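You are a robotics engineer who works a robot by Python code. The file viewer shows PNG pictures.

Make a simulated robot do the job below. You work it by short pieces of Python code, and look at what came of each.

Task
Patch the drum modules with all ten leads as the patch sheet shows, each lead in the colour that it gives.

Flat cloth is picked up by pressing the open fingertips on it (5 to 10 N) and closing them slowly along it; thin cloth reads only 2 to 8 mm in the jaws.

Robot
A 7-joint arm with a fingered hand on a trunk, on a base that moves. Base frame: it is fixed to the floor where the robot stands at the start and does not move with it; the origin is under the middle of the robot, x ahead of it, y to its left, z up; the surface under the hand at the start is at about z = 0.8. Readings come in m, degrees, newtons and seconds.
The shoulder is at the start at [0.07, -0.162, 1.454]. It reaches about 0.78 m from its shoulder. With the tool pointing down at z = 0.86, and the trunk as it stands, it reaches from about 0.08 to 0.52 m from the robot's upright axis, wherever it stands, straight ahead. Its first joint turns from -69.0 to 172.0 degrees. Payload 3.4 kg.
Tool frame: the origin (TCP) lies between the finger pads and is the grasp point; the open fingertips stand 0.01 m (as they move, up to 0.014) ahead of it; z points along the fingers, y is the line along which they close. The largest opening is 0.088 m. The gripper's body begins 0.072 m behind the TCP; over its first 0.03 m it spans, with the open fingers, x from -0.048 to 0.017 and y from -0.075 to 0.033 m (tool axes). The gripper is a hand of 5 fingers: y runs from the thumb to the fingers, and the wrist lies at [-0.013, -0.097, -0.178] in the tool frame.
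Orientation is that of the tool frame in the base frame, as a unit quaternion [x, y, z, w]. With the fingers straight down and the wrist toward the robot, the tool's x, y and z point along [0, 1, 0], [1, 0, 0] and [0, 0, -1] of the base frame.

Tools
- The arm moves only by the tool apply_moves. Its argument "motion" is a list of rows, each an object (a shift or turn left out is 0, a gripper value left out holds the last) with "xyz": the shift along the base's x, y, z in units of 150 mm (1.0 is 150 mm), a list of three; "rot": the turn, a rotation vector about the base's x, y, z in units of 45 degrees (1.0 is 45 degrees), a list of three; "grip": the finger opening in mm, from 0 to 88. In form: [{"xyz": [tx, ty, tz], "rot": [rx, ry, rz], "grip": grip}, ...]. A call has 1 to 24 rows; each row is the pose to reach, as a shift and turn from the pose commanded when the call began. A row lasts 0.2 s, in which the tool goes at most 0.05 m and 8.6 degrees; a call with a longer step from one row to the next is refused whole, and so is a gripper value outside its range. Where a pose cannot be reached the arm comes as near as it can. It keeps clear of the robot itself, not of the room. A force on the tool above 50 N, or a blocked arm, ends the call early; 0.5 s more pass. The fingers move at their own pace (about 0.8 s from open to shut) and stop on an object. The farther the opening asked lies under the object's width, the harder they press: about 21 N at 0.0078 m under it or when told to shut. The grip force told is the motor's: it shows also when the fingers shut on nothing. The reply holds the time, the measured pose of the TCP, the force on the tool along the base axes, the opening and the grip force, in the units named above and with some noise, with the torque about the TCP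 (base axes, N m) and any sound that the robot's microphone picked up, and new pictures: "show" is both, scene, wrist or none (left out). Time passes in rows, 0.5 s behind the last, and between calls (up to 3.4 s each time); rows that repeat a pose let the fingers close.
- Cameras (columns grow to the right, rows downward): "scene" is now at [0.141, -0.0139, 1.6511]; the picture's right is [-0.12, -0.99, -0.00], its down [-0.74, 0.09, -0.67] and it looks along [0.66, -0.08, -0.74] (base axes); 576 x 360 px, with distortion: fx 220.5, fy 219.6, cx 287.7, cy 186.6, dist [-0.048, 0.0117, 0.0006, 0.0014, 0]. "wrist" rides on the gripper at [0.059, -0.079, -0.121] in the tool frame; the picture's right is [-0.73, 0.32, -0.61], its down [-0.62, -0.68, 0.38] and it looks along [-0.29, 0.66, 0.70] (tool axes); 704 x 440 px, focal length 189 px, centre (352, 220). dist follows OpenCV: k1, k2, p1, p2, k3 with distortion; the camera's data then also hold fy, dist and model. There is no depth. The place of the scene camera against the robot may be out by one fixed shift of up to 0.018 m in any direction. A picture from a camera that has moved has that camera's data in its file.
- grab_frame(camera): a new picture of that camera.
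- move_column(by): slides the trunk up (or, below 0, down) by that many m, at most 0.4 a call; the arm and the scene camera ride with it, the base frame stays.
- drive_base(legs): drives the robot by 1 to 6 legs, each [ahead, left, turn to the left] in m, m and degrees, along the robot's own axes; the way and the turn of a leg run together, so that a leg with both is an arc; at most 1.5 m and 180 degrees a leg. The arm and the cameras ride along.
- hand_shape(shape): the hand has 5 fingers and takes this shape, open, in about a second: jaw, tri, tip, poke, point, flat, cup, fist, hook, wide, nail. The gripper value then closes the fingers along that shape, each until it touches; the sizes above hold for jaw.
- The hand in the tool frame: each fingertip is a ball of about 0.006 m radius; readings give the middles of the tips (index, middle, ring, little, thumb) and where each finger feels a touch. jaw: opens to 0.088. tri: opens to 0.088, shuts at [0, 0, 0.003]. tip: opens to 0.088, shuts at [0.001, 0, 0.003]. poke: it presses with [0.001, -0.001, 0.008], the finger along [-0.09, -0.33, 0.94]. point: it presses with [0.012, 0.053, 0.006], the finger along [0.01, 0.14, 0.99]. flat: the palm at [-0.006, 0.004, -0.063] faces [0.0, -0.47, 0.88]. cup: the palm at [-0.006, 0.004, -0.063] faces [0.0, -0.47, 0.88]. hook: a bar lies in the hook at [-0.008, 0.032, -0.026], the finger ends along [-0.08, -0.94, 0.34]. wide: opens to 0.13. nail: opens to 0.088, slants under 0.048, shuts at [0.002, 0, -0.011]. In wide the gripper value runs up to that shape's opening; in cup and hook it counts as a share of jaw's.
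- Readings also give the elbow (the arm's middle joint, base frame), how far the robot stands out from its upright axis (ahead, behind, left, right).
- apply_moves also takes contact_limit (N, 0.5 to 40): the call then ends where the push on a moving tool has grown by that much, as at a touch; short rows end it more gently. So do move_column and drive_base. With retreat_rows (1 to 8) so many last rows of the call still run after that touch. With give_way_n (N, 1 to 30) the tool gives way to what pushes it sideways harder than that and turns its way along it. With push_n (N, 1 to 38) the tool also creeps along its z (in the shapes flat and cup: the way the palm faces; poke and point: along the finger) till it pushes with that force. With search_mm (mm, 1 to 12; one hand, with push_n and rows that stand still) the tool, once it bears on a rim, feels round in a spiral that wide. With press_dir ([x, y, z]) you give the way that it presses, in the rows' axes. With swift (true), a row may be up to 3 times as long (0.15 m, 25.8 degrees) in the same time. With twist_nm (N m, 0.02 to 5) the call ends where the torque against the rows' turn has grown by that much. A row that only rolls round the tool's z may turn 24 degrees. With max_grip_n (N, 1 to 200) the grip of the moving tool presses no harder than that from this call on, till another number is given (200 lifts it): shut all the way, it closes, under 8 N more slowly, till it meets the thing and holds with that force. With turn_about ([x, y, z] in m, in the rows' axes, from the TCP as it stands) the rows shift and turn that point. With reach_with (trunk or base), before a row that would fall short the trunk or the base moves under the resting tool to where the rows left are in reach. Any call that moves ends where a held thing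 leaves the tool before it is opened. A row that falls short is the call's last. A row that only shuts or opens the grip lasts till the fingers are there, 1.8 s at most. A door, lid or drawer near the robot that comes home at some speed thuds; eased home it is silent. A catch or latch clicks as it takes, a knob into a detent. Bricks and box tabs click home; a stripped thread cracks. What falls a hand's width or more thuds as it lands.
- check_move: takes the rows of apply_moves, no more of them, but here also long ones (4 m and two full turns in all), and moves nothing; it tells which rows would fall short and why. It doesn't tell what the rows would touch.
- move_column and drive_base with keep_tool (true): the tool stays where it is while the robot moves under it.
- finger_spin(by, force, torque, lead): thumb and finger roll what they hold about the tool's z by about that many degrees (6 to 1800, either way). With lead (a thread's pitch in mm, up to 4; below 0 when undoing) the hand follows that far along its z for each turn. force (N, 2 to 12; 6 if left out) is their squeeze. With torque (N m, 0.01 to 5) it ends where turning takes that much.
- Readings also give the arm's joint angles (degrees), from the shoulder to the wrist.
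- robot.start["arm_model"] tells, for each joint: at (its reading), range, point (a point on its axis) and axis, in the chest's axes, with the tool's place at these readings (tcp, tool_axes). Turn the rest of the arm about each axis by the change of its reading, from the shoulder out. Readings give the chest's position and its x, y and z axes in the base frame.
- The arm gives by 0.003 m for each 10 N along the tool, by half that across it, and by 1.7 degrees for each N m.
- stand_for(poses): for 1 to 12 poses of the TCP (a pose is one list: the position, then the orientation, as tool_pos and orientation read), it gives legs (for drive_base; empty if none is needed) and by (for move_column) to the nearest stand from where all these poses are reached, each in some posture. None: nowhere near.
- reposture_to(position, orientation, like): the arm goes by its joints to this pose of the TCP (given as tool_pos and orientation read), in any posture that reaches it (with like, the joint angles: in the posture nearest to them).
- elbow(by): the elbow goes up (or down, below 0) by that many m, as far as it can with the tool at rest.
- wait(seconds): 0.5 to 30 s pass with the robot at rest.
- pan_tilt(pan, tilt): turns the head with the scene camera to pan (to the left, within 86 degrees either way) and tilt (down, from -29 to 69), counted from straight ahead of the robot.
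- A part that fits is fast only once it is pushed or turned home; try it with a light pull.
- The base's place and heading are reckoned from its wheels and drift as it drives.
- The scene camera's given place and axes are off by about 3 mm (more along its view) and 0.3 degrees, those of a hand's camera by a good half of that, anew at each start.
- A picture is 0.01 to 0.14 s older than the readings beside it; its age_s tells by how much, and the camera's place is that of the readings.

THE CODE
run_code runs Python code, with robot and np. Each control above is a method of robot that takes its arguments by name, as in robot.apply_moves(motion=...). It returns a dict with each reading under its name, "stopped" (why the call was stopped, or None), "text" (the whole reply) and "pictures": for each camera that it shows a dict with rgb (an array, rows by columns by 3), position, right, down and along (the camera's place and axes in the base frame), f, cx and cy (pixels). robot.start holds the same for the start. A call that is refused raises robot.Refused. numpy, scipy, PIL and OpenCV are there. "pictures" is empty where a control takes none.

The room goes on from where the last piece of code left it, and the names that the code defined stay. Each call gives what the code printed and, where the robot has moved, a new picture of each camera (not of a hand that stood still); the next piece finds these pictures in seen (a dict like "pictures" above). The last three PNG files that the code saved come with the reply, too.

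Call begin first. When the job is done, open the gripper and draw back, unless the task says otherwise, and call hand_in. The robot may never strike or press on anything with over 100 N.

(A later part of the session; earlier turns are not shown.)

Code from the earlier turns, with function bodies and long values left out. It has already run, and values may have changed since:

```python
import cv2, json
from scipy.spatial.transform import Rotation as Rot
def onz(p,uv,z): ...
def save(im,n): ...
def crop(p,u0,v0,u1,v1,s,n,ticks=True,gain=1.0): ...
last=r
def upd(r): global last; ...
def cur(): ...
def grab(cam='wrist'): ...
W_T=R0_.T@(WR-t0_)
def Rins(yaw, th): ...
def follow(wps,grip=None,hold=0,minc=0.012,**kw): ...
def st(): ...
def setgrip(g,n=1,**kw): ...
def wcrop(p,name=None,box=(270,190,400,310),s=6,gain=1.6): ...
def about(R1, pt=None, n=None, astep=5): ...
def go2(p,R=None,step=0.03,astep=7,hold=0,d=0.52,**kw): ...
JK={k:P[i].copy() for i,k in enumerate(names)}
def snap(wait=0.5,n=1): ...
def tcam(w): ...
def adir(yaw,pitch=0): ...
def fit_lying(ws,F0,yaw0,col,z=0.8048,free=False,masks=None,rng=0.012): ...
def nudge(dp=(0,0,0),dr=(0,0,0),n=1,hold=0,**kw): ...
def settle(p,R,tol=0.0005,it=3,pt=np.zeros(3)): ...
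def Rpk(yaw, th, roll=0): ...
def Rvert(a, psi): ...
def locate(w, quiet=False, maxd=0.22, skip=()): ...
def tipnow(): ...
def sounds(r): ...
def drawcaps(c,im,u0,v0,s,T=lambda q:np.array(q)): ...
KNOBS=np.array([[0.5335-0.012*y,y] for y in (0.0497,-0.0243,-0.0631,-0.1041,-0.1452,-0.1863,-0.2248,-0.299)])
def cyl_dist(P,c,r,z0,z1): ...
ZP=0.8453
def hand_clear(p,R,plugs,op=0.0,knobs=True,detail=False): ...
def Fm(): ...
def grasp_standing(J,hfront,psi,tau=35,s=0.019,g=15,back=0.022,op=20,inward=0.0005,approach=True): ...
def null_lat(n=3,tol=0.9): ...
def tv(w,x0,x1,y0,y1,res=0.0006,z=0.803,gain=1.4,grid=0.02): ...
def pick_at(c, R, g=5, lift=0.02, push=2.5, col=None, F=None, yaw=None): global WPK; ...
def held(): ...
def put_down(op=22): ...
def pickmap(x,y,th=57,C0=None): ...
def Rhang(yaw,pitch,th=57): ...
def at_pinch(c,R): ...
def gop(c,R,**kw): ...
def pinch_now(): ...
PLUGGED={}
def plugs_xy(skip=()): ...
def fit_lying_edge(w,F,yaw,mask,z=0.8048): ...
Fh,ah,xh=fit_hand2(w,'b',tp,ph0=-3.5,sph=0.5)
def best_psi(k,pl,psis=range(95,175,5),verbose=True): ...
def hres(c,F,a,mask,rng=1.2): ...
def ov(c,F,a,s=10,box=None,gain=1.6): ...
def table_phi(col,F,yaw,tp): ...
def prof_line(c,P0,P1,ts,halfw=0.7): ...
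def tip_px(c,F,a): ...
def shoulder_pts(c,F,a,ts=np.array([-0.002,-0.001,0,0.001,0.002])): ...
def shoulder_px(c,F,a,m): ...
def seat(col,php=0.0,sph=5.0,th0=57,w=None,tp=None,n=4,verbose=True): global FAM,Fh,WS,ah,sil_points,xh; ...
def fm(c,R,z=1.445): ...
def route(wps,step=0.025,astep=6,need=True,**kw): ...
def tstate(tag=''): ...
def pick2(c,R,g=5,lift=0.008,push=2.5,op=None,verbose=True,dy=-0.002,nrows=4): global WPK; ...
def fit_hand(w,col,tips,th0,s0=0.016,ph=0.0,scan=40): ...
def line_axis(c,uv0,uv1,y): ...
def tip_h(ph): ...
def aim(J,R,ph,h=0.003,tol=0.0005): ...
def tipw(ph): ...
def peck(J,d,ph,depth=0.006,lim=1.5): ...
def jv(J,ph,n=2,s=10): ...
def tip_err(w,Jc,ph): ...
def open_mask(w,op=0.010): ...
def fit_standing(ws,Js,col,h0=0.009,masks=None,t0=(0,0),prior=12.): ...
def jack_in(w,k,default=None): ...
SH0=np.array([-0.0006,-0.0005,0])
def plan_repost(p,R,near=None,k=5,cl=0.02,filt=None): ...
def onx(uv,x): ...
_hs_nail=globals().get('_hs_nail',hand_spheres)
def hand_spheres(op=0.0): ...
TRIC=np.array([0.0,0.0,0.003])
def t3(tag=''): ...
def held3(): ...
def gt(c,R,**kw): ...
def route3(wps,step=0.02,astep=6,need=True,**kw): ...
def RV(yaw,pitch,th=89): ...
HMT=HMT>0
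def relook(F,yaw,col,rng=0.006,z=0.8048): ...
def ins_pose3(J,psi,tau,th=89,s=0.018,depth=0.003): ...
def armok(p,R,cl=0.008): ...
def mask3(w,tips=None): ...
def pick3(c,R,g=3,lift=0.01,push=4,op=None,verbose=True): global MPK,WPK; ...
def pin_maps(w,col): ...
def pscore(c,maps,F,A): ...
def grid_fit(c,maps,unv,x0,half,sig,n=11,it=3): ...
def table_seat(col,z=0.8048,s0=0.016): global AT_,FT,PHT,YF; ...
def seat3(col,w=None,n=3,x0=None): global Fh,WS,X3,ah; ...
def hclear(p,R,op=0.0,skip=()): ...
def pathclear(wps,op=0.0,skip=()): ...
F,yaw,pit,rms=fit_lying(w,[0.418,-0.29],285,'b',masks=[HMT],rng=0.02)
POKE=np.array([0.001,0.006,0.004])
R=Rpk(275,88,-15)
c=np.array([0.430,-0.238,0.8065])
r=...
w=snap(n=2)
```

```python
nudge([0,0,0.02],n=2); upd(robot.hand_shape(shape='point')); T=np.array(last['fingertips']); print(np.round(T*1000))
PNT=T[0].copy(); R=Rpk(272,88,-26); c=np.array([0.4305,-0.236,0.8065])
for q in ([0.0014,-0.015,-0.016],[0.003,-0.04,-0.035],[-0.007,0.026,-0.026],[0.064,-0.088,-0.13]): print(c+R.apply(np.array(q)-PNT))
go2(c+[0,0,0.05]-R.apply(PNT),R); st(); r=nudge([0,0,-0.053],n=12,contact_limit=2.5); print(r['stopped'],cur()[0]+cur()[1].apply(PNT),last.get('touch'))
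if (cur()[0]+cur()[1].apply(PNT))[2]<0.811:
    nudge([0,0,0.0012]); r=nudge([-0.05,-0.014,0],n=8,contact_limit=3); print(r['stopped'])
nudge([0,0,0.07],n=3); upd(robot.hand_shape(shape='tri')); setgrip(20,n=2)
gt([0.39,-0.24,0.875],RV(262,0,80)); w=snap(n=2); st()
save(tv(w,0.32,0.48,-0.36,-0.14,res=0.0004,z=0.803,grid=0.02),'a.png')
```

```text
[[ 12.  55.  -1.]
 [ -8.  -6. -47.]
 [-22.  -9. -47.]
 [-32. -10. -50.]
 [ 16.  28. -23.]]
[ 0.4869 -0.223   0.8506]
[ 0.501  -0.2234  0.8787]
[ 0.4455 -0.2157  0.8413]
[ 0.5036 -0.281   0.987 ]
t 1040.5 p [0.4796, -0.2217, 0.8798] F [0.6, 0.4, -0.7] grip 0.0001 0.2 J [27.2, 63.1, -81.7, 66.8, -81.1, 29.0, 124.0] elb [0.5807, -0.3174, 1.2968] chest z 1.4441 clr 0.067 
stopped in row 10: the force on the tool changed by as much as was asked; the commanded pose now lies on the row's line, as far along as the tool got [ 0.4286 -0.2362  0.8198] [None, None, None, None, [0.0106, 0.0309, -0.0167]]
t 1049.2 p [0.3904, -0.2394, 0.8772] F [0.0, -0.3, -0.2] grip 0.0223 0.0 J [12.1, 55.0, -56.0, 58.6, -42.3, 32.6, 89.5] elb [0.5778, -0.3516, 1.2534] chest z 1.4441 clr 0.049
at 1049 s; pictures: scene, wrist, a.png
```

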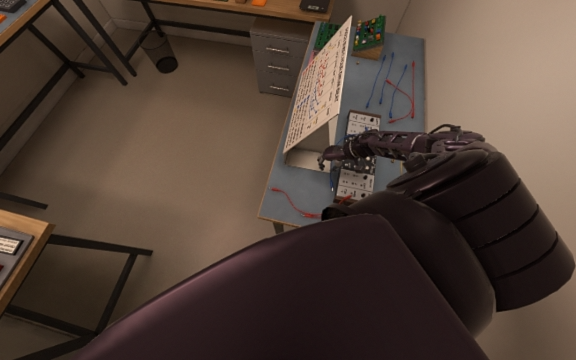

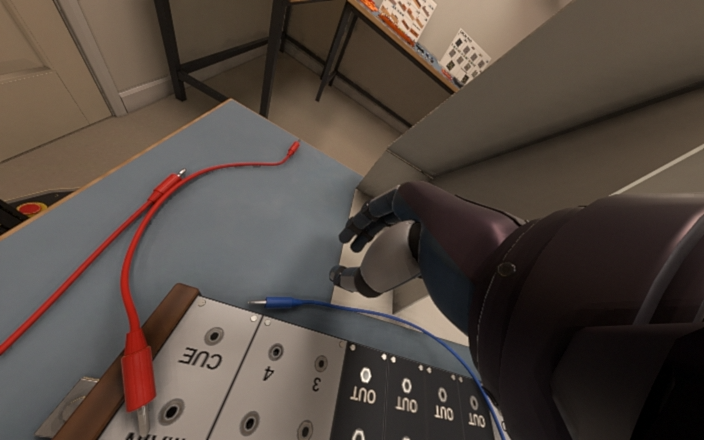

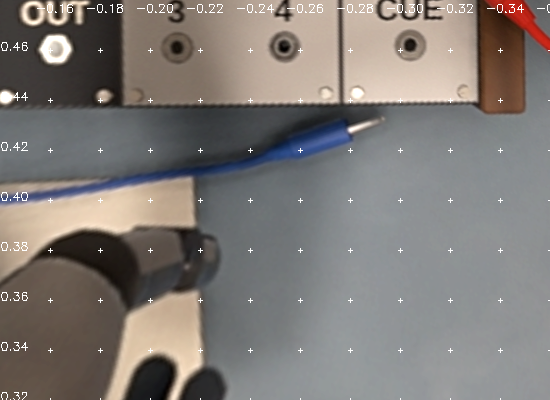

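```python
setgrip(84,n=2); nudge(hold=1); T=np.array(last['fingertips']); print(np.round(T*1000))
TH=T[4].copy(); R=Rpk(272,89,-1.5); c=np.array([0.4285,-0.238,0.8085])
go2(c+[0,0,0.05]-R.apply(TH),R); st(); r=nudge([0,0,-0.053],n=12,contact_limit=2.5); print(r['stopped'],cur()[0]+cur()[1].apply(TH),last.get('touch'))
if (cur()[0]+cur()[1].apply(TH))[2]<0.8125:
    nudge([0,0,0.0012]); r=nudge([-0.045,-0.016,0],n=8,contact_limit=3); print(r['stopped'])
nudge([0,0,0.05],n=3); setgrip(20,n=2)
gt([0.385,-0.24,0.87],RV(262,0,80)); w=snap(n=2); st()
save(tv(w,0.32,0.48,-0.36,-0.14,res=0.0004,z=0.803,grid=0.02),'a.png')
```

```text
[[  7.  47.   2.]
 [ -7.  48.   3.]
 [-21.  -7. -46.]
 [-31.  -7. -52.]
 [ -0. -49.   2.]]
t 1051.7 p [0.3779, -0.2392, 0.8602] F [-0.6, -0.3, -0.4] grip 0.082 0.1 J [14.0, 52.3, -58.1, 58.0, -48.9, 29.6, 81.8] elb [0.5647, -0.3535, 1.2447] chest z 1.4437 clr 0.054 
stopped in row 12: the force on the tool changed by as much as was asked; the commanded pose now lies on the row's line, as far along as the tool got [ 0.4291 -0.2361  0.8102] [None, [-0.0107, 0.0497, 0.0103], None, None, None]
None
t 1063.7 p [0.386, -0.2401, 0.8741] F [-0.3, 0.0, 0.1] grip 0.0217 0.1 J [13.1, 54.3, -57.2, 57.7, -41.4, 32.5, 88.4] elb [0.5715, -0.3484, 1.253] chest z 1.4436 clr 0.048
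at 1065 s; pictures: scene, wrist, a.png
```

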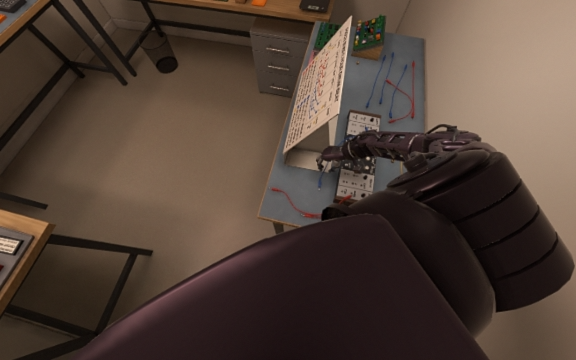

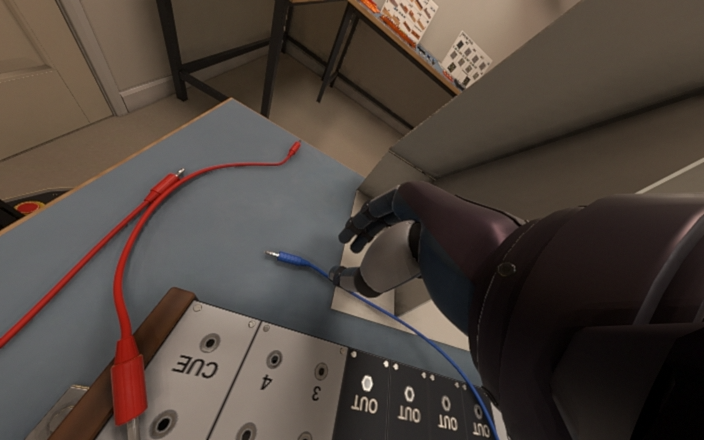

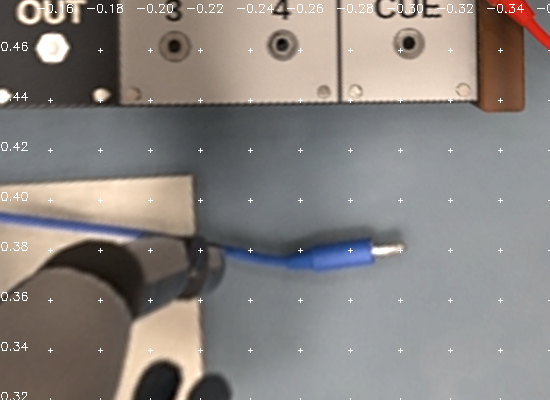

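```python
def home_pose(J,psi,th,s=0.020,h=0.0):
    R=Rins(psi,th); return J+[0,0,s+h]-R.apply(TRIC+np.array([0,0,-0.001])),R
order2=[('SO','M3'),('KO','M1'),('HO','M4'),('BO','M2'),('HT','D'),('KT','C'),('BT','B'),('ST','A'),('CLK','IN'),('MO','MAIN')]
for th in (64,72):
    print('theta',th); done={}
    for a_,b_ in order2:
        for k in (a_,b_):
            row=[]
            for psi in range(95,146,5):
                p,R=home_pose(JK[k],psi,th); S=hand_spheres(0.0); d=hand_clear(p,R,done,0.0,detail=True)
                P=p+R.apply(S[:,:3]); lo=np.array([0.4425,-0.336,0.7]); hi=np.array([0.575,0.088,ZP]); far=S[:,2]<-0.012
                d['case']=(np.linalg.norm(P-np.clip(P,lo,hi),axis=1)-S[:,3])[far].min(); kk=min(d,key=d.get)
                row.append('%d:%.0f%s'%(psi,d[kk]*1000,kk[:2] if d[kk]<0.002 else ''))
            print(k.ljust(4),' '.join(row)); done[k]=JK[k][:2]
```

```text
theta 64
SO   95:1ca 100:1ca 105:3 110:8 115:13 120:13 125:13 130:13 135:13 140:13 145:13
M3   95:14 100:9 105:5 110:9 115:13 120:13 125:13 130:13 135:13 140:13 145:13
KO   95:1ca 100:1ca 105:2 110:1SO 115:-2SO 120:-4SO 125:-6SO 130:-8SO 135:-9SO 140:-10SO 145:-7SO
M1   95:6 100:7 105:8 110:8 115:7 120:7 125:7 130:7 135:7 140:7 145:8
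HO   95:-3M1 100:-1M3 105:-0M3 110:1M3 115:2M1 120:3 125:4 130:6 135:9 140:11 145:13
M4   95:14 100:13 105:13 110:13 115:13 120:13 125:13 130:13 135:13 140:13 145:13
BO   95:-10M1 100:-11M1 105:-7M1 110:-5M4 115:-2M4 120:-3M3 125:-5M3 130:-8M3 135:-9M3 140:-9M3 145:-8M3
M2   95:6 100:7 105:8 110:10 115:11 120:12 125:12 130:13 135:13 140:13 145:13
HT   95:-2BO 100:-1M1 105:-0M1 110:1M1 115:4 120:7 125:7 130:7 135:7 140:7 145:8
D    95:-1SO 100:-1SO 105:-0SO 110:2SO 115:-0KO 120:-3KO 125:-6KO 130:-8KO 135:-9KO 140:-10KO 145:-8KO
KT   95:-2SO 100:0HT 105:2HT 110:4 115:6 120:7 125:6 130:7 135:7 140:7 145:8
C    95:-7KT 100:-4KO 105:-5KO 110:-5KO 115:-2KO 120:-1KT 125:-3D 130:-4D 135:-7D 140:-10D 145:-10D
BT   95:-3M2 100:-4M2 105:-5M2 110:-5M2 115:-2M2 120:-3M1 125:-5M1 130:-8M1 135:-9M1 140:-9M1 145:-8M1
B    95:-2KO 100:-0KO 105:2 110:2 115:-0KT 120:-3KT 125:-6KT 130:-8KT 135:-9KT 140:-10KT 145:-8KT
ST   95:-2HO 100:0BT 105:2BT 110:1HT 115:-2HT 120:-4HT 125:-6HT 130:-8HT 135:-9HT 140:-9HT 145:-7HT
A    95:-4D 100:-4KT 105:-5KT 110:-4KT 115:-2KT 120:-0B 125:-3B 130:-5B 135:-7B 140:-10B 145:-10B
CLK  95:-3B 100:-4B 105:-4B 110:-3B 115:-1B 120:-4A 125:-6A 130:-8A 135:-9A 140:-10A 145:-7A
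IN   95:-5B 100:-3B 105:-1B 110:1B 115:5 120:7 125:6 130:4 135:2kn 140:0kn 145:-0kn
MO   95:4 100:5 105:7 110:8 115:9 120:8 125:6 130:4 135:3 140:2kn 145:1kn
MAIN 95:11 100:9 105:9 110:8 115:7 120:7 125:7 130:7 135:7 140:7 145:8
theta 72
SO   95:-19ca 100:-19ca 105:-11ca 110:-2ca 115:7 120:7 125:6 130:6 135:6 140:8 145:7
M3   95:8 100:-2ca 105:-7ca 110:-0ca 115:9 120:10 125:10 130:10 135:10 140:10 145:7
KO   95:-19ca 100:-19ca 105:-12ca 110:-2ca 115:-2SO 120:-5SO 125:-8SO 130:-9SO 135:-11SO 140:-10SO 145:-7SO
M1   95:6 100:6 105:7 110:6 115:5 120:5 125:4 130:4 135:4 140:4 145:5
HO   95:-19ca 100:-19ca 105:-11ca 110:-10M1 115:-9M1 120:-5M1 125:-0M1 130:4 135:6 140:8 145:7
M4   95:11 100:10 105:10 110:10 115:10 120:8 125:6 130:6 135:6 140:8 145:10
BO   95:-19ca 100:-19ca 105:-10ca 110:-7M4 115:-3M4 120:-3M3 125:-6M3 130:-8M3 135:-9M3 140:-11M3 145:-8M3
M2   95:6 100:6 105:6 110:6 115:6 120:7 125:10 130:10 135:10 140:10 145:7
HT   95:-11M1 100:-7M1 105:-4M1 110:-1M1 115:2M1 120:5 125:4 130:4 135:4 140:4 145:5
D    95:-19ca 100:-19ca 105:-12ca 110:-3ca 115:-1KO 120:-3KO 125:-6KO 130:-8KO 135:-9KO 140:-11KO 145:-8KO
KT   95:-10HT 100:-6HT 105:-2HT 110:2HT 115:4 120:4 125:4 130:4 135:4 140:4 145:5
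C    95:-19ca 100:-19ca 105:-13ca 110:-9KT 115:-11KT 120:-11KT 125:-7KT 130:-4D 135:-7D 140:-10D 145:-10D
BT   95:-10M2 100:-11M2 105:-9M2 110:-7M2 115:-3M2 120:-3M1 125:-6M1 130:-8M1 135:-9M1 140:-11M1 145:-8M1
B    95:-3KO 100:-0KO 105:2 110:2 115:-1KT 120:-3KT 125:-6KT 130:-8KT 135:-9KT 140:-11KT 145:-8KT
ST   95:-10BT 100:-6BT 105:-1BT 110:1HT 115:-2HT 120:-5HT 125:-8HT 130:-9HT 135:-11HT 140:-9HT 145:-7HT
A    95:-10KT 100:-11KT 105:-9KT 110:-6KT 115:-3KT 120:-0B 125:-3B 130:-4B 135:-7B 140:-10B 145:-10B
CLK  95:-11B 100:-12B 105:-8B 110:-5B 115:-2B 120:-4A 125:-7A 130:-9A 135:-10A 140:-11A 145:-7A
IN   95:-6B 100:-3B 105:-1B 110:1B 115:5 120:6 125:4 130:1kn 135:-0kn 140:-2kn 145:-3kn
MO   95:4 100:6 105:7 110:8 115:6 120:4 125:2kn 130:0kn 135:-1kn 140:-2kn 145:-2kn
MAIN 95:10 100:8 105:7 110:6 115:5 120:5 125:4 130:4 135:4 140:4 145:5
at 1065 s; pictures: none, as the robot has not moved
```

```python
pairs=[('CLK','IN','y'),('MO','MAIN','y'),('A','ST','r'),('B','BT','r'),('C','KT','r'),('D','HT','r'),('KO','M1','b'),('SO','M3','b'),('HO','M4','b'),('BO','M2','b')]
allj=[k for p_ in pairs for k in p_[:2]]; PSI=np.arange(95,166,5)
def clr_vec(p,R,S):
    P=p+R.apply(S[:,:3]); v=[(np.minimum(cyl_dist(P,JK[j],0.0048,0.8,ZP+0.024),cyl_dist(P,JK[j],0.0033,0.8,ZP+0.036))-S[:,3]).min() for j in allj]
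    lo=np.array([0.4425,-0.336,0.7]); hi=np.array([0.575,0.088,ZP]); far=S[:,2]<-0.012
    base=min(min((cyl_dist(P,c,0.0075,0.8,ZP+0.013)-S[:,3]).min() for c in KNOBS),(np.linalg.norm(P-np.clip(P,lo,hi),axis=1)-S[:,3])[far].min(),(P[:,2]-S[:,3]).min()-0.803)
    return np.array(v),base-0.002
S3=[hand_spheres(0.0),hand_spheres(0.003)]; SN=[_hs_nail(0.003),_hs_nail(0.007)]
def tables(th):
    T1={};T2={}
    for k in allj:
        a1=[];a2=[]
        for psi in PSI:
            p,R=home_pose(JK[k],psi,th,h=0.008); r=[clr_vec(p,R,S) for S in S3]; v=np.minimum(r[0][0],r[1][0]); v[allj.index(k)]=1
            a1.append(np.minimum(v,min(r[0][1],r[1][1]) if ARM[k][psi]>3 else -1))
            R=Rins(psi,35); r=[clr_vec(at_pinch(JK[k]+[0,0,0.021],R),R,S) for S in SN]; v=np.minimum(r[0][0],r[1][0]); v[allj.index(k)]=1; a2.append(np.minimum(v,min(r[0][1],r[1][1])))
        T1[k]=np.array(a1);T2[k]=np.array(a2)
    return T1,T2
ARM={k:{psi:armok(*home_pose(JK[k],psi,70,h=0.008)) for psi in PSI} for k in allj}
def jclear(T,k,filled):
    v=T[k][:,[allj.index(j) for j in filled+[k]]].min(1); i=v.argmax(); return v[i],PSI[i]
def solve(T1,T2,start=(),firstmax=-0.05):
    cost=lambda c:max(0,0.004-c)**2*1e6
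    m0=sum(1<<i for i in start); best={m0:(0,[])}
    for m in sorted(range(1024),key=lambda m:bin(m).count('1')):
        if m not in best: continue
        fl=[k for i,p_ in enumerate(pairs) if m>>i&1 for k in p_[:2]]
        for i,(a,b,col) in enumerate(pairs):
            if m>>i&1: continue
            for u,v in ((a,b),(b,a)):
                if i>0 and JK[u][1]>firstmax: continue
                cs=[jclear(T1,u,fl),jclear(T2,u,fl),jclear(T1,v,fl+[u]),jclear(T2,v,fl+[u])]
                c=best[m][0]+sum(cost(x[0]) for x in cs); n=m|1<<i
                if n not in best or c<best[n][0]: best[n]=(c,best[m][1]+[(u,v,col,[(round(x[0]*1000),int(x[1])) for x in cs])])
    return best[1023]
T1,T2=tables(70)
for fm_ in (-0.05,1):
    c,seq=solve(T1,T2,firstmax=fm_); print(c)
    for s_ in seq: print('  ',s_)
```

```text
95.43816012417639
   ('KT', 'C', 'r', [(11, 100), (14, 160), (-1, 110), (14, 95)])
   ('BO', 'M2', 'b', [(16, 120), (15, 95), (17, 130), (15, 95)])
   ('SO', 'M3', 'b', [(16, 140), (15, 95), (14, 135), (15, 110)])
   ('ST', 'A', 'r', [(11, 140), (13, 145), (6, 125), (14, 155)])
   ('CLK', 'IN', 'y', [(3, 110), (4, 125), (9, 120), (12, 130)])
   ('HO', 'M4', 'b', [(0, 110), (15, 95), (6, 165), (10, 145)])
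   ('HT', 'D', 'r', [(11, 145), (13, 145), (8, 135), (14, 105)])
   ('BT', 'B', 'r', [(12, 150), (13, 145), (1, 115), (6, 120)])
   ('KO', 'M1', 'b', [(-3, 110), (2, 130), (3, 115), (3, 125)])
   ('MO', 'MAIN', 'y', [(9, 120), (11, 125), (13, 155), (11, 130)])
74.47452538303345
   ('C', 'KT', 'r', [(15, 125), (14, 95), (11, 100), (14, 160)])
   ('BO', 'M2', 'b', [(16, 120), (15, 95), (17, 130), (15, 95)])
   ('SO', 'M3', 'b', [(16, 140), (15, 95), (14, 135), (15, 110)])
   ('A', 'ST', 'r', [(6, 125), (14, 155), (11, 140), (13, 145)])
   ('CLK', 'IN', 'y', [(3, 110), (4, 125), (9, 120), (12, 130)])
   ('HO', 'M4', 'b', [(0, 110), (15, 95), (6, 165), (10, 145)])
   ('D', 'HT', 'r', [(8, 135), (14, 105), (11, 145), (13, 145)])
   ('B', 'BT', 'r', [(1, 115), (6, 120), (12, 150), (13, 145)])
   ('KO', 'M1', 'b', [(-3, 110), (2, 130), (3, 115), (3, 125)])
   ('MO', 'MAIN', 'y', [(9, 120), (11, 125), (13, 155), (11, 130)])
at 1065 s; pictures: none, as the robot has not moved
```

```python
src='''
def edge_x(y): return 0.4435-0.0135*(y+0.30)
def plug_pt(s):   # point of the held plug's axis, s behind the front face, tool frame
    return Fh-ah*s
def align_to(R0,aw):
    # smallest turn of R0 that points the held plug along aw
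    v=R0.apply(ah); ax=np.cross(v,aw); n=np.linalg.norm(ax)
    return Rot.from_rotvec(ax/max(n,1e-9)*np.arctan2(n,v@aw))*R0
def hover_edge(col,cE,yaw,roll,h=0.005):
    R=align_to(Rpk(yaw,88,roll),adir(yaw)); pt=plug_pt(Fh[0]); p=cE+[0,0,h]-R.apply(pt)
    go2(p+[0,0,0.008],R,step=0.012); go2(p,R,step=0.005); settle(p,R,tol=0.0008,it=1)
    w=snap(n=2); sh=locate(w,skip=tuple(PLUGGED)); im=seat3(col,w=w,x0=X3)
    pw,Rw=w['tool']; e=cE+(sh if sh is not None else SH0)-(pw+Rw.apply(plug_pt(Fh[0]))); print('  err',np.round(e*1000,1))
    return e,im,w
'''
open('lib30.py','w').write(src); exec(src)
F,yaw,w=relook([0.38,-0.288],277,'b',rng=0.006)
R=Rpk(yaw,88,0.5); c=F-adir(yaw)*0.021
ok=pick3(c,R,op=20,lift=0.006); im0=table_seat('b',s0=0.019); im1=seat3('b')
if ok:
    cE=np.array([edge_x(-0.286)+0.003,-0.286,ZP+0.0048])
    ok=route3([([0.39,-0.275,0.865],Rpk(272,88,-4))],step=0.012)
    e,im2,w=hover_edge('b',cE,270.7,-9); t3(); st()
    save(np.hstack([im0,im2,cv2.resize(tv(w,0.42,0.48,-0.335,-0.255,res=0.0002,z=ZP,grid=0.01),(512,384))]),'a.png')
```

```text
plug [ 0.3795 -0.2872  0.8048] yaw 277.9 rms 0.21
  down -0.3 w 20.5 f 0.2 F [0.5 0.1 5.4] I[6, 16, 3] M[-7, 16, 3] T[0, -16, 2]>[3, -3, 7]
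  shut -0.1 w 3.7 f 2.7 F [1.  0.4 3.1] I[7, 8, 3]>[0, -4, 0] M[-8, 6, 3]>[-1, -3, 2] T[0, -11, 3]>[1, 2, 3]
  lift w 3.6 f 3.1 F [ 0.3 -0.1 -0.1] I[8, 9, 5]>[0, -5, 0] M[-8, 6, 3]>[1, -4, -1] T[0, -11, 3]>[0, 5, 1]
  on table: front [22.3 -1.6  7.2] theta 88.0 phi -5.9 tip [36.2 -3.   7.7] score 1.07
  seat3: front [22.1 -1.6  6.1] theta 88.1 tip [36.  -3.   6.6] score 1.23
  panel shift [ 0.18 -0.92 -0.08] n 2 res 0.02
  seat3: front [20.5 -1.6  7.4] theta 88.1 tip [34.4 -3.   7.9] score 0.87
  err [-0.5 -0.7 -3.6]
 w 3.6 f 3.1 F [-0.2  0.1 -0.2] I[7, 7, 4]>[1, -4, 0] M[-8, 6, 3]>[1, -3, -2] T[1, -11, 4]>[1, 5, -1]
t 1083.6 p [0.4464, -0.2859, 0.8604] F [1.0, 0.2, -0.6] grip 0.0036 3.1 J [9.4, 63.3, -70.7, 75.4, -50.1, 10.1, 96.1] elb [0.6104, -0.3492, 1.2837] chest z 1.443 clr 0.114
at 1084 s; pictures: scene, wrist, a.png
```

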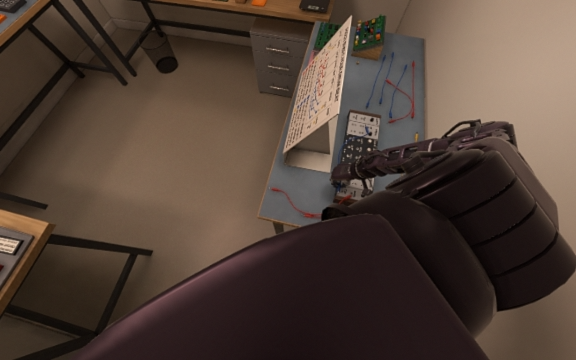

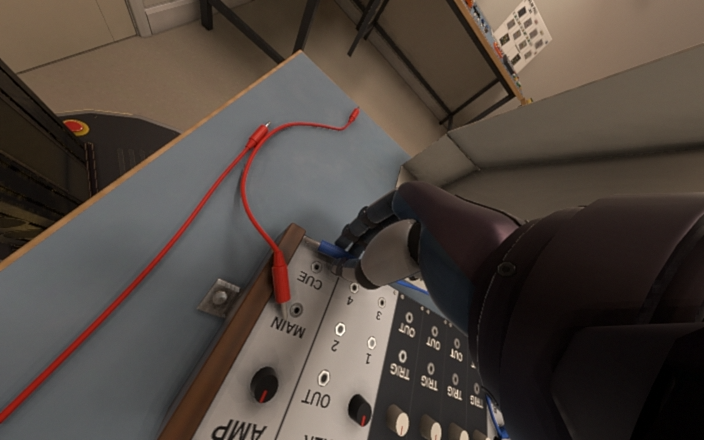

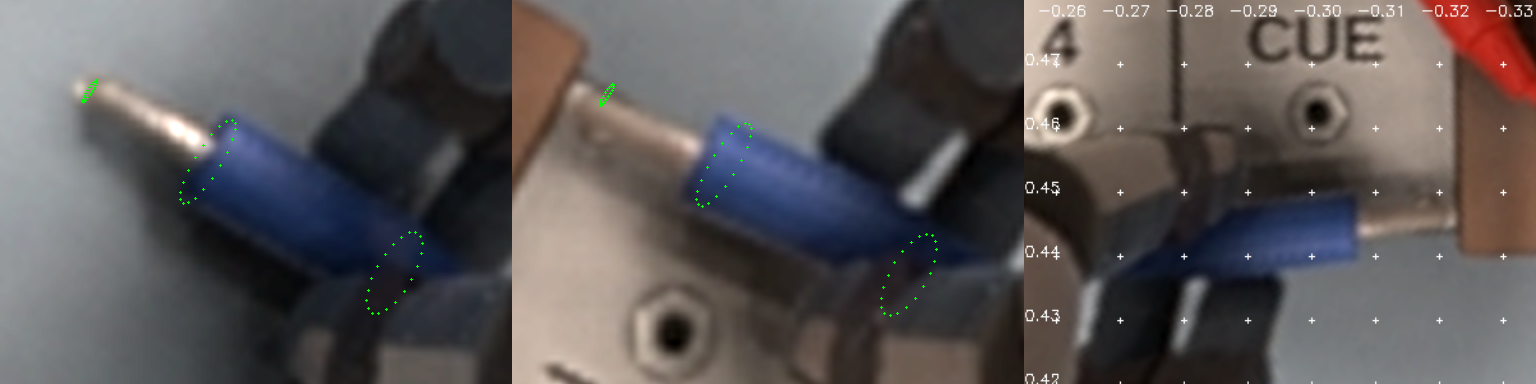

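```python
p,R=cur(); follow(about(Rot.from_euler('z',-4,degrees=True)*R,pt=TRIC)); nudge([-0.0005,0.004,0])
r=nudge([0,0,-0.008],n=8,contact_limit=1.3); nudge(hold=2); t3('down')
WPK=snap(n=2); im0=table_seat('b',z=ZP+0.0048,s0=0.022); sh=locate(WPK)
p,R=WPK['tool']; Fw=p+R.apply(FT); aw=R.apply(AT_); q=Fw-aw*0.018; print('front',Fw,'yaw',np.degrees(np.arctan2(aw[1],aw[0]))%360,'inside by %.1f / %.1f'%((Fw[0]-edge_x(Fw[1]))*1000,(q[0]-edge_x(q[1]))*1000))
save(np.hstack([im0,cv2.resize(tv(WPK,0.42,0.48,-0.335,-0.255,res=0.0002,z=ZP,grid=0.01),(512,384))]),'a.png')
```

```text
down w 3.9 f 2.6 F [-0.5  0.4  1. ] I[7, 7, 4]>[0, -4, -2] M[-8, 6, 3]>[0, -2, 0] T[1, -11, 4]>[0, 5, -1]
  on table: front [21.  -1.5  7. ] theta 88.4 phi -3.6 tip [34.9 -2.3  7.4] score 0.89
  panel shift [ 0.76 -0.09 -0.35] n 4 res 0.02
front [ 0.4453 -0.3022  0.8501] yaw 264.3987636043258 inside by 1.8 / 3.8
at 1088 s; pictures: scene, wrist, a.png
```

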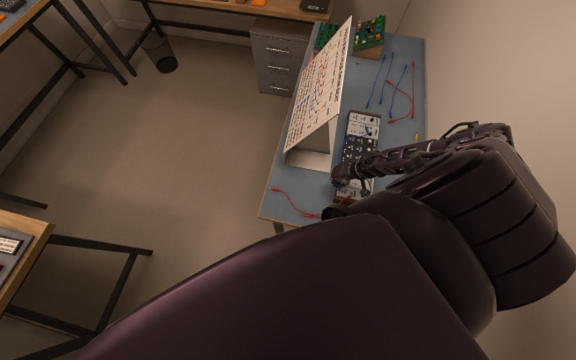

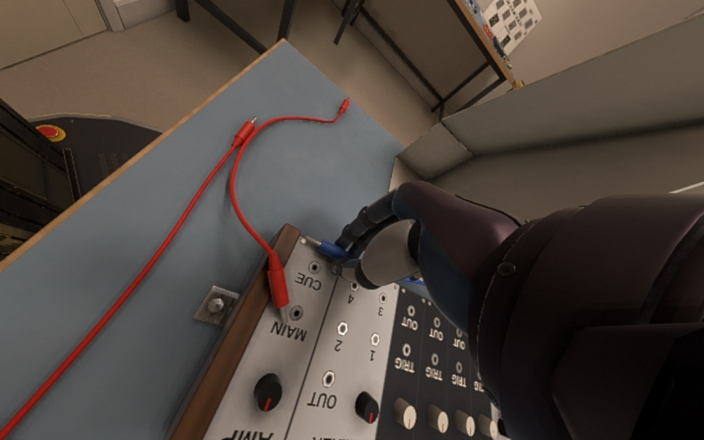

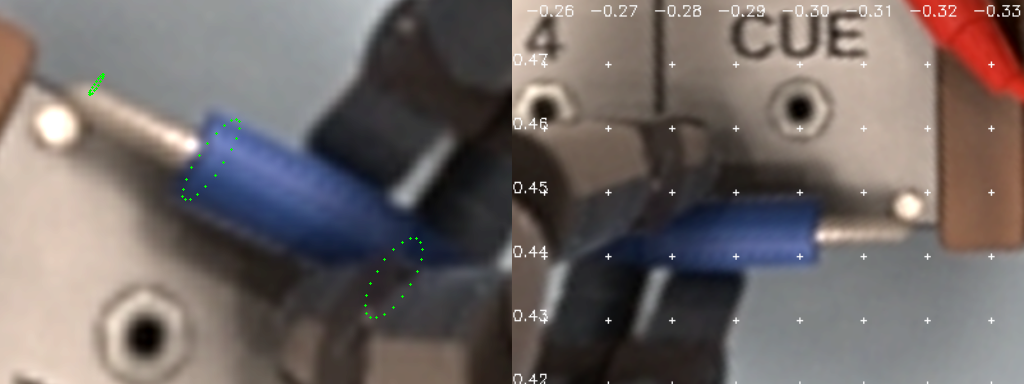

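```python
nudge([0,0,0.0008]); nudge([0.0015,0,0]); nudge([0,0,-0.0008],hold=1)
ims=[]; bx=(295,215,375,285)
setgrip(12); t3('loose'); ims.append(wcrop(snap(),None,box=bx,s=5,gain=1.8))
THB=np.array([0,-0.013,0.003]); R2=Rpk(271,73,-13.5)
wps=about(R2,pt=THB,astep=4); n=len(wps); wps=[(p_+np.array([0,-0.003,0.0])*(i+1)/n,R_) for i,(p_,R_) in enumerate(wps)]
r=follow(wps,contact_limit=3); print(r['stopped']); t3('leaned'); ims.append(wcrop(snap(),None,box=bx,s=5,gain=1.8))
upd(robot.apply_moves(motion=[{}]*5,push_n=2.5,press_dir=[0,0,-1])); t3('push'); print('thumb centre h %.1f'%(((cur()[0]+cur()[1].apply(last['fingertips'][4]))[2]-ZP)*1000)); ims.append(wcrop(snap(),None,box=bx,s=5,gain=1.8))
save(np.hstack(ims),'a.png')
```

```text
loose w 9.5 f 0.0 F [ 0.3 -0.1  0.4] I[7, 12, 4] M[-7, 11, 3] T[1, -12, 2]
None
leaned w 9.5 f 0.0 F [0.7 0.6 0.4] I[7, 12, 4] M[-7, 11, 3] T[1, -12, 2]
push w 12.6 f 0.0 F [ 0.  -0.2  0.9] I[7, 12, 4] M[-7, 11, 3] T[1, -13, 2]>[-5, -2, 7]
thumb centre h 9.0
at 1095 s; pictures: scene, wrist, a.png
```

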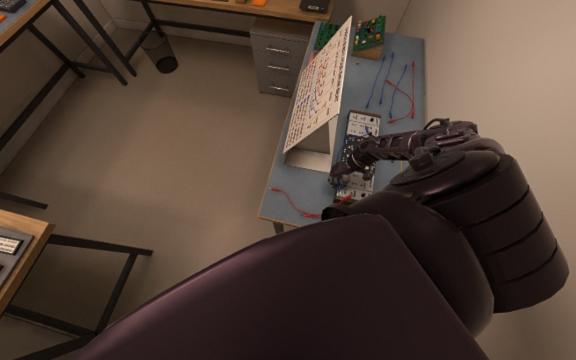

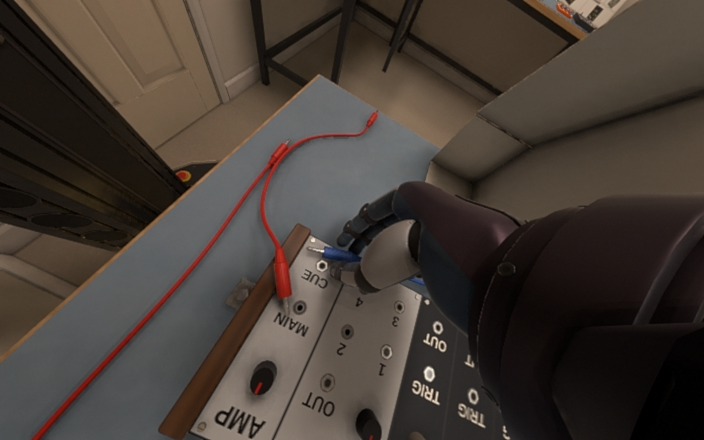

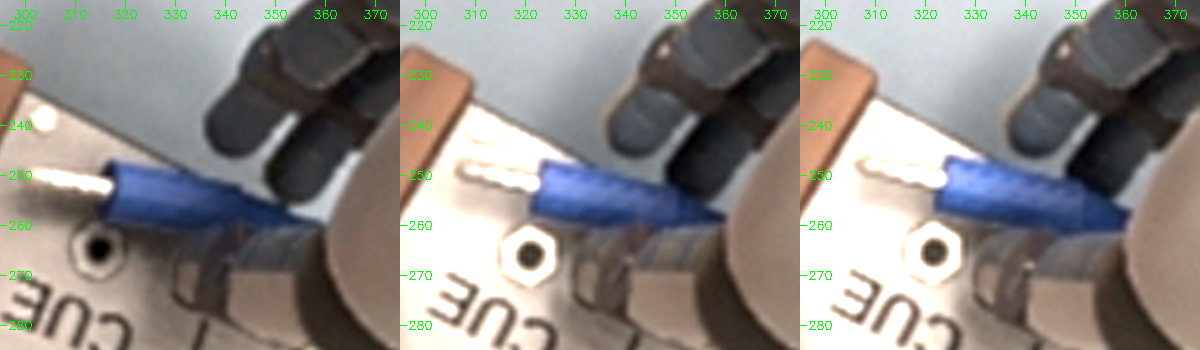

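```python
ims=[]
upd(robot.apply_moves(motion=[{}]*3,push_n=3,press_dir=[0,0,-1])); t3('push')
upd(robot.apply_moves(motion=[{'grip':0}]*4,push_n=3,press_dir=[0,0,-1],max_grip_n=4)); t3('shut'); 
nudge([0,0,0.0007],hold=1); WPK=snap(n=2); ims.append(table_seat('b',z=ZP+0.0048,s0=0.019))
nudge([0,0,0.006],n=3,hold=2); t3('lift'); ims.append(seat3('b'))
save(np.hstack(ims),'a.png')
```

```text
push w 11.8 f 0.1 F [ 0.3 -1.   3.5] I[7, 12, 4] M[-7, 11, 3] T[-1, -13, 2]>[-4, -1, 7]
shut w 5.6 f 2.9 F [-1.  -0.6  2.5] I[7, 7, 4]>[-1, -4, -1] M[-8, 8, 4]>[1, -4, 0] T[0, -11, 2]>[-1, 3, 4]
  on table: front [12.6 -1.2  6.6] theta 75.4 phi 10.8 tip [25.9  1.4 10. ] score 0.78
lift w 4.6 f 3.1 F [-0.4  0.2 -0.6] I[7, 7, 4]>[-1, -5, -1] M[-7, 7, 4]>[1, -3, -2] T[-1, -11, 2]>[2, 4, 1]
  seat3: front [12.7 -1.2  8.6] theta 76.6 tip [26.1  1.4 11.8] score 0.80
at 1101 s; pictures: scene, wrist, a.png
```

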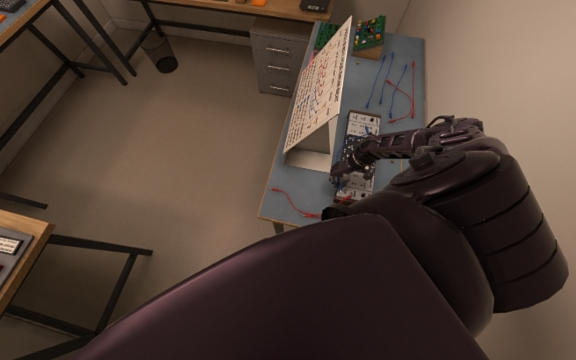

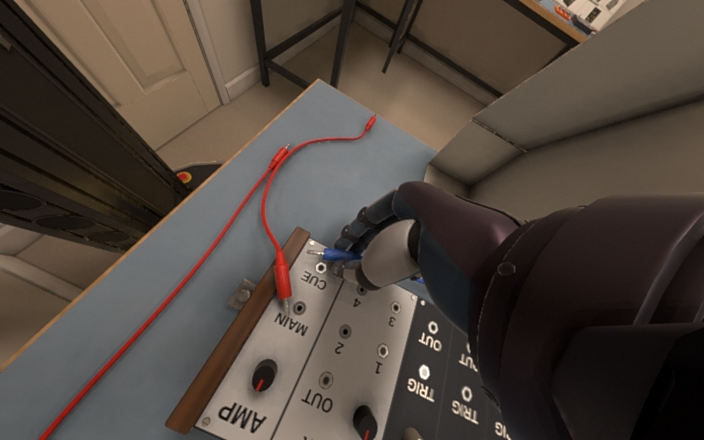

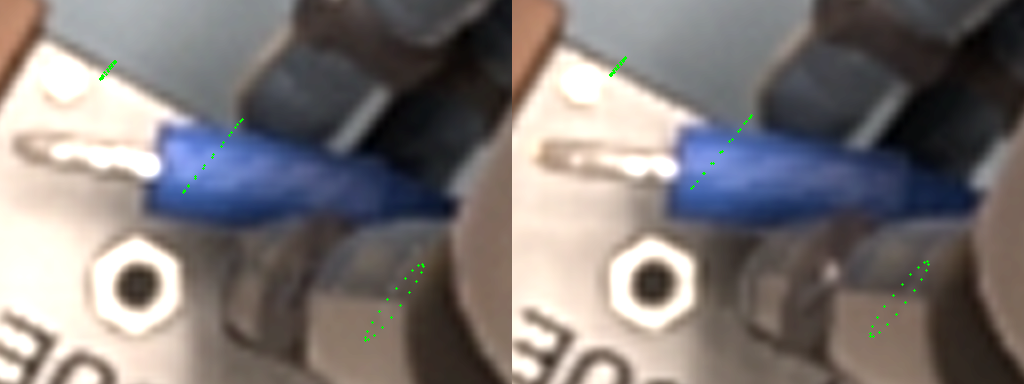

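```python
p,R=WPK['tool']; F0=p+R.apply([0.018,-0.006,0.006])
Fw,yw,_,rms=fit_lying(WPK,F0,290,'b',z=ZP+0.0048,masks=[mask3(WPK)],rng=0.005); Fe,ye=fit_lying_edge(WPK,Fw,yw,mask3(WPK),z=ZP+0.0048)
FT=R.inv().apply(Fe-p); AT_=R.inv().apply(adir(ye)); YF=FT[1]; PHT=float(np.degrees(np.arcsin(AT_[1]))); print(FT,PHT,np.degrees(np.arctan2(AT_[0],AT_[2])),yw,ye)
ims=[ov(WPK,Fe,adir(ye),s=6)]
for g in (8,14):
    upd(robot.apply_moves(motion=[{'grip':0}]*4,max_grip_n=g)); t3('g%d'%g); ims.append(ov(tcam(snap(n=2)),FT,AT_,s=6))
    if not held3(): break
save(np.hstack(ims),'a.png')
```

```text
[ 0.0165 -0.0051  0.0088] -20.755659666563812 67.44143735904083 297.5275298670269 292.3350275282843
g8 w 3.0 f 5.4 F [0.  0.1 0.1] I[8, 6, 4]>[-2, -4, -1] M[-7, 7, 2]>[1, -2, 0] T[0, -10, 3]>[1, 4, 0]
g14 w 1.3 f 9.6 F [-0.7  0.3  0.1] I[7, 6, 4]>[-2, -4, -2] M[-8, 7, 3]>[1, -2, 0] T[0, -9, 3]>[1, 3, 0]
at 1103 s; pictures: scene, wrist, a.png
```

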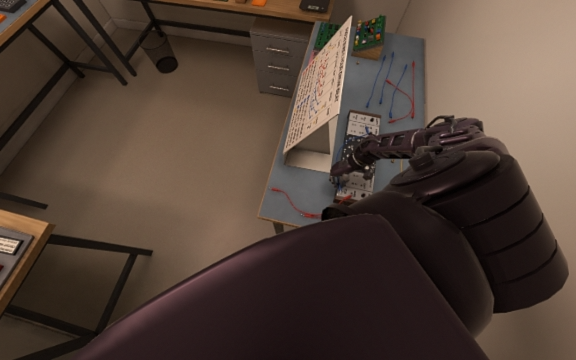

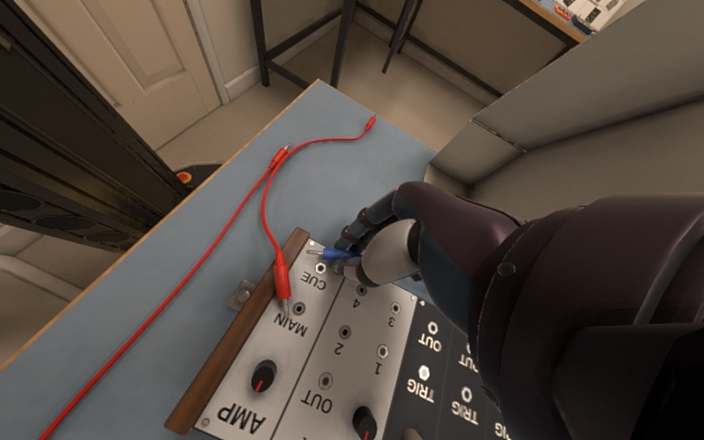

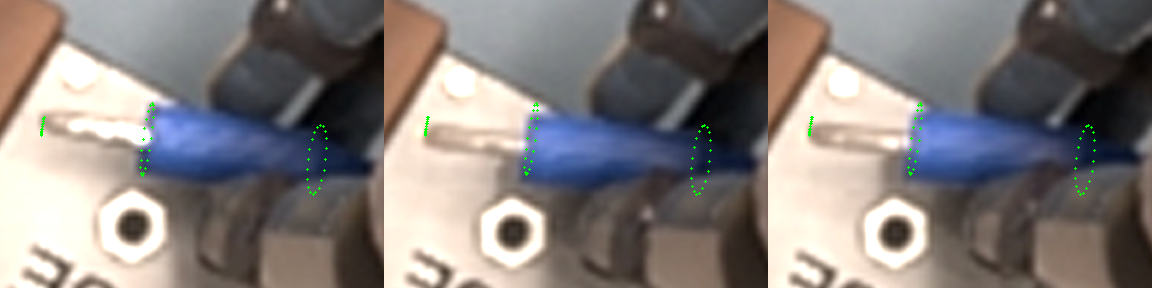

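```python
Fh,ah=FT.copy(),AT_.copy()
def hdet(p,R,op=0.0,skip=()):
    S=hand_spheres(op); P=p+R.apply(S[:,:3]); d=hand_clear(p,R,plugs_xy(skip),op,detail=True)
    lo=np.array([0.4425,-0.336,0.7]); hi=np.array([0.575,0.088,ZP]); dd=np.linalg.norm(P-np.clip(P,lo,hi),axis=1)-S[:,3]
    d['case']=dd[S[:,2]<-0.012].min(); d['tips']=dd[S[:,2]>=-0.012].min(); d['table']=(P[:,2]-S[:,3]).min()-0.80; return d
def ins_table(k,depths=(0.006,0.014),psis=range(100,161,10),tilt=0):
    for dp in depths:
        row=[]
        for psi in psis:
            R=Rvert(ah,psi); p=JK[k]+[0,0,-dp]-R.apply(Fh+ah*0.014); d=hdet(p,R); kk=min(d,key=d.get); row.append('%d:%.0f%s/%.0f'%(psi,d[kk]*1000,kk[:3],armok(p,R)))
        print(k,dp,' '.join(row))
ins_table('BO'); ins_table('M2')
R=Rvert(ah,120); p=JK['BO']+[0,0,-0.006]-R.apply(Fh+ah*0.014); print({k:round(v*1000) for k,v in hdet(p,R).items()}, p+R.apply([0.059,-0.079,-0.121]),p+R.apply(W_T))
```

```text
BO 0.006 100:-19cas/33 110:-7cas/30 120:7kno/26 130:6kno/21 140:7kno/11 150:6kno/-1 160:6kno/-1
BO 0.014 100:-19cas/34 110:-7cas/30 120:-1kno/26 130:-2kno/20 140:0kno/10 150:-2kno/-1 160:-2kno/-1
M2 0.006 100:5kno/26 110:6kno/21 120:9kno/17 130:14tab/11 140:14tab/5 150:11kno/-1 160:7kno/-1
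M2 0.014 100:-3kno/26 110:-2kno/22 120:3kno/17 130:6tab/11 140:6tab/5 150:6tab/-1 160:1kno/-1
{'knob': 7, 'case': 10, 'sheet': 80, 'wall': 99, 'tips': 15, 'table': 14} [ 0.5921 -0.2687  0.8371] [ 0.646  -0.2664  0.913 ]
at 1103 s; pictures: none, as the robot has not moved
```

```python
ok=route3([([0.43,-0.30,0.885],RV(268,0,75)),([0.385,-0.36,0.90],RV(255,5,72))],step=0.015); t3(); st()
s1=grab('scene')
if ok: ok=route3([([0.43,-0.28,1.04],RV(225,30,70)),([0.44,-0.26,1.14],RV(200,50,68)),([0.42,-0.30,1.225],RV(192,60,68)),([0.35,-0.345,1.205],RV(195,60,68))],step=0.02); t3(); st()
upd(robot.wait(seconds=1)); s2=grab('scene')
save(np.hstack([crop(s1,260,90,420,230,4,None,gain=1.3),crop(s2,260,90,420,230,4,None,gain=1.3)]),'a.png')
```

```text
w 3.1 f 10.1 F [ 0.4 -0.2  0.2] I[8, 7, 3]>[-2, -4, 0] M[-7, 6, 4]>[2, -2, -3] T[0, -9, 2]>[1, 3, 0]
t 1106.3 p [0.3845, -0.3598, 0.9046] F [0.4, -0.2, 0.2] grip 0.0031 10.1 J [2.2, 64.1, -62.6, 85.6, -27.9, 17.2, 93.0] elb [0.6252, -0.3618, 1.2852] chest z 1.4437 clr 0.110 
 w 1.5 f 9.4 F [-0.2  0.7  1. ] I[8, 7, 3]>[-2, -4, 0] M[-9, 6, 2]>[4, -1, -1] T[-1, -9, 3]>[1, 4, -1]
t 1116.1 p [0.353, -0.3436, 1.2056] F [-0.2, 0.7, 1.0] grip 0.0015 9.4 J [-16.3, 96.1, -63.1, 129.1, 80.6, 64.4, 54.7] elb [0.6588, -0.3333, 1.45] chest z 1.4439 clr 0.076
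at 1118 s; pictures: scene, wrist, a.png
```

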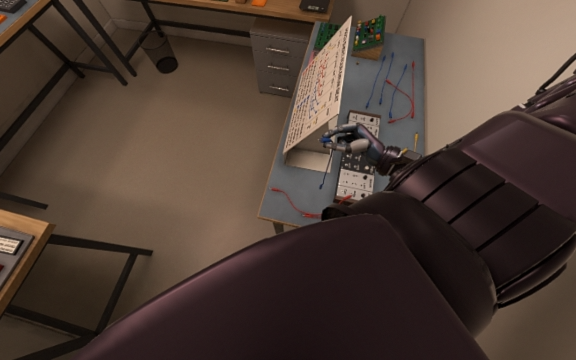

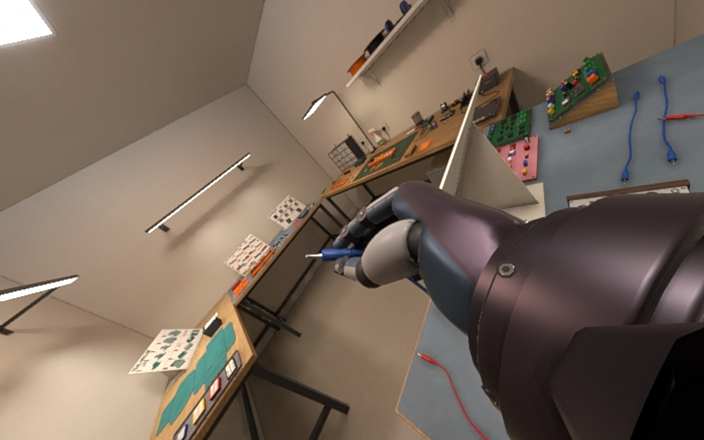

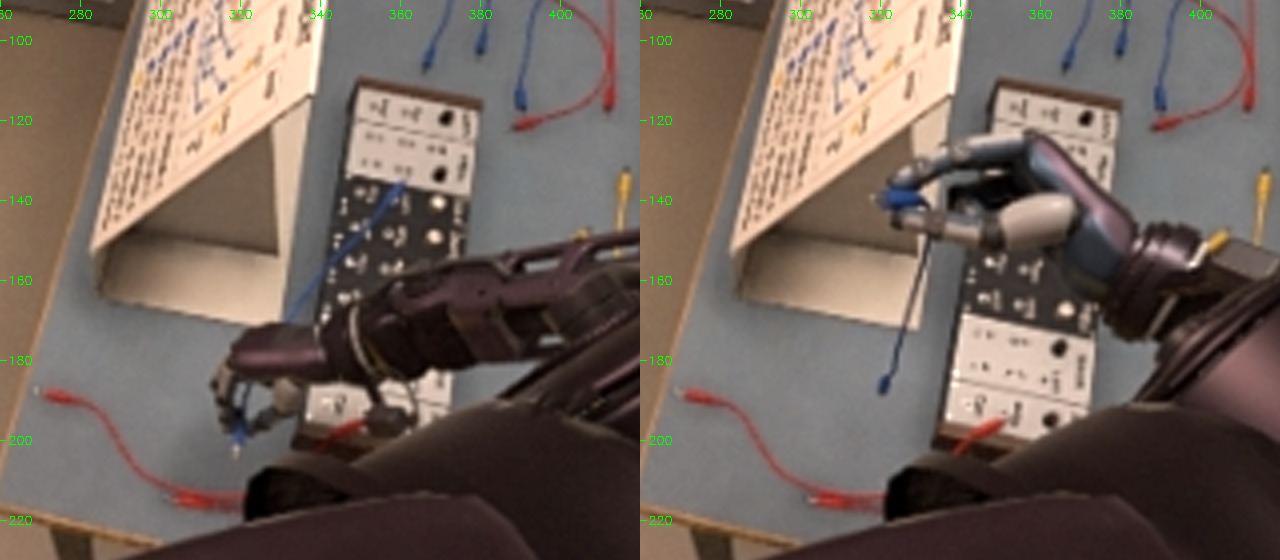

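```python
hp=onz(s2,(321,188),0.853)[0]; pn=cur()[0]; off=hp-pn; print(hp,off)
L=np.array([0.29,-0.355,0.80]); a0=np.r_[L[:2]-off[:2],0]
wps=[(a0+[0,0,1.185],RV(197,60,68)),(a0+[0.002,0.002,1.15],RV(197,60,68)),(a0+[0.05,0.045,1.125],RV(200,52,68)),(a0+[0.11,0.10,1.07],RV(210,35,68)),([0.43,-0.22,0.99],RV(225,10,68))]
ok=route3(wps,step=0.015); t3(); st()
s2=grab('scene'); w=snap()
save(np.hstack([crop(s2,260,90,420,230,4,None,gain=1.3),cv2.resize(wcrop(w,None,box=(295,215,375,295),s=7,gain=1.6),(560,560))]),'a.png')
```

```text
[ 0.3796 -0.3123  0.853 ] [ 0.0277  0.0301 -0.3511]
 w 2.5 f 9.4 F [-0.2 -1.8 -0.3] I[9, 7, 3]>[-3, -3, 0] M[-8, 6, 3]>[3, -1, -2] T[0, -8, 2]>[1, 3, 0]
t 1128.6 p [0.4315, -0.2191, 0.9922] F [-0.2, -1.8, -0.3] grip 0.0025 9.4 J [8.3, 78.6, -65.8, 78.8, 13.2, 27.8, 89.5] elb [0.6425, -0.3354, 1.362] chest z 1.4441 clr 0.048
at 1129 s; pictures: scene, wrist, a.png
```

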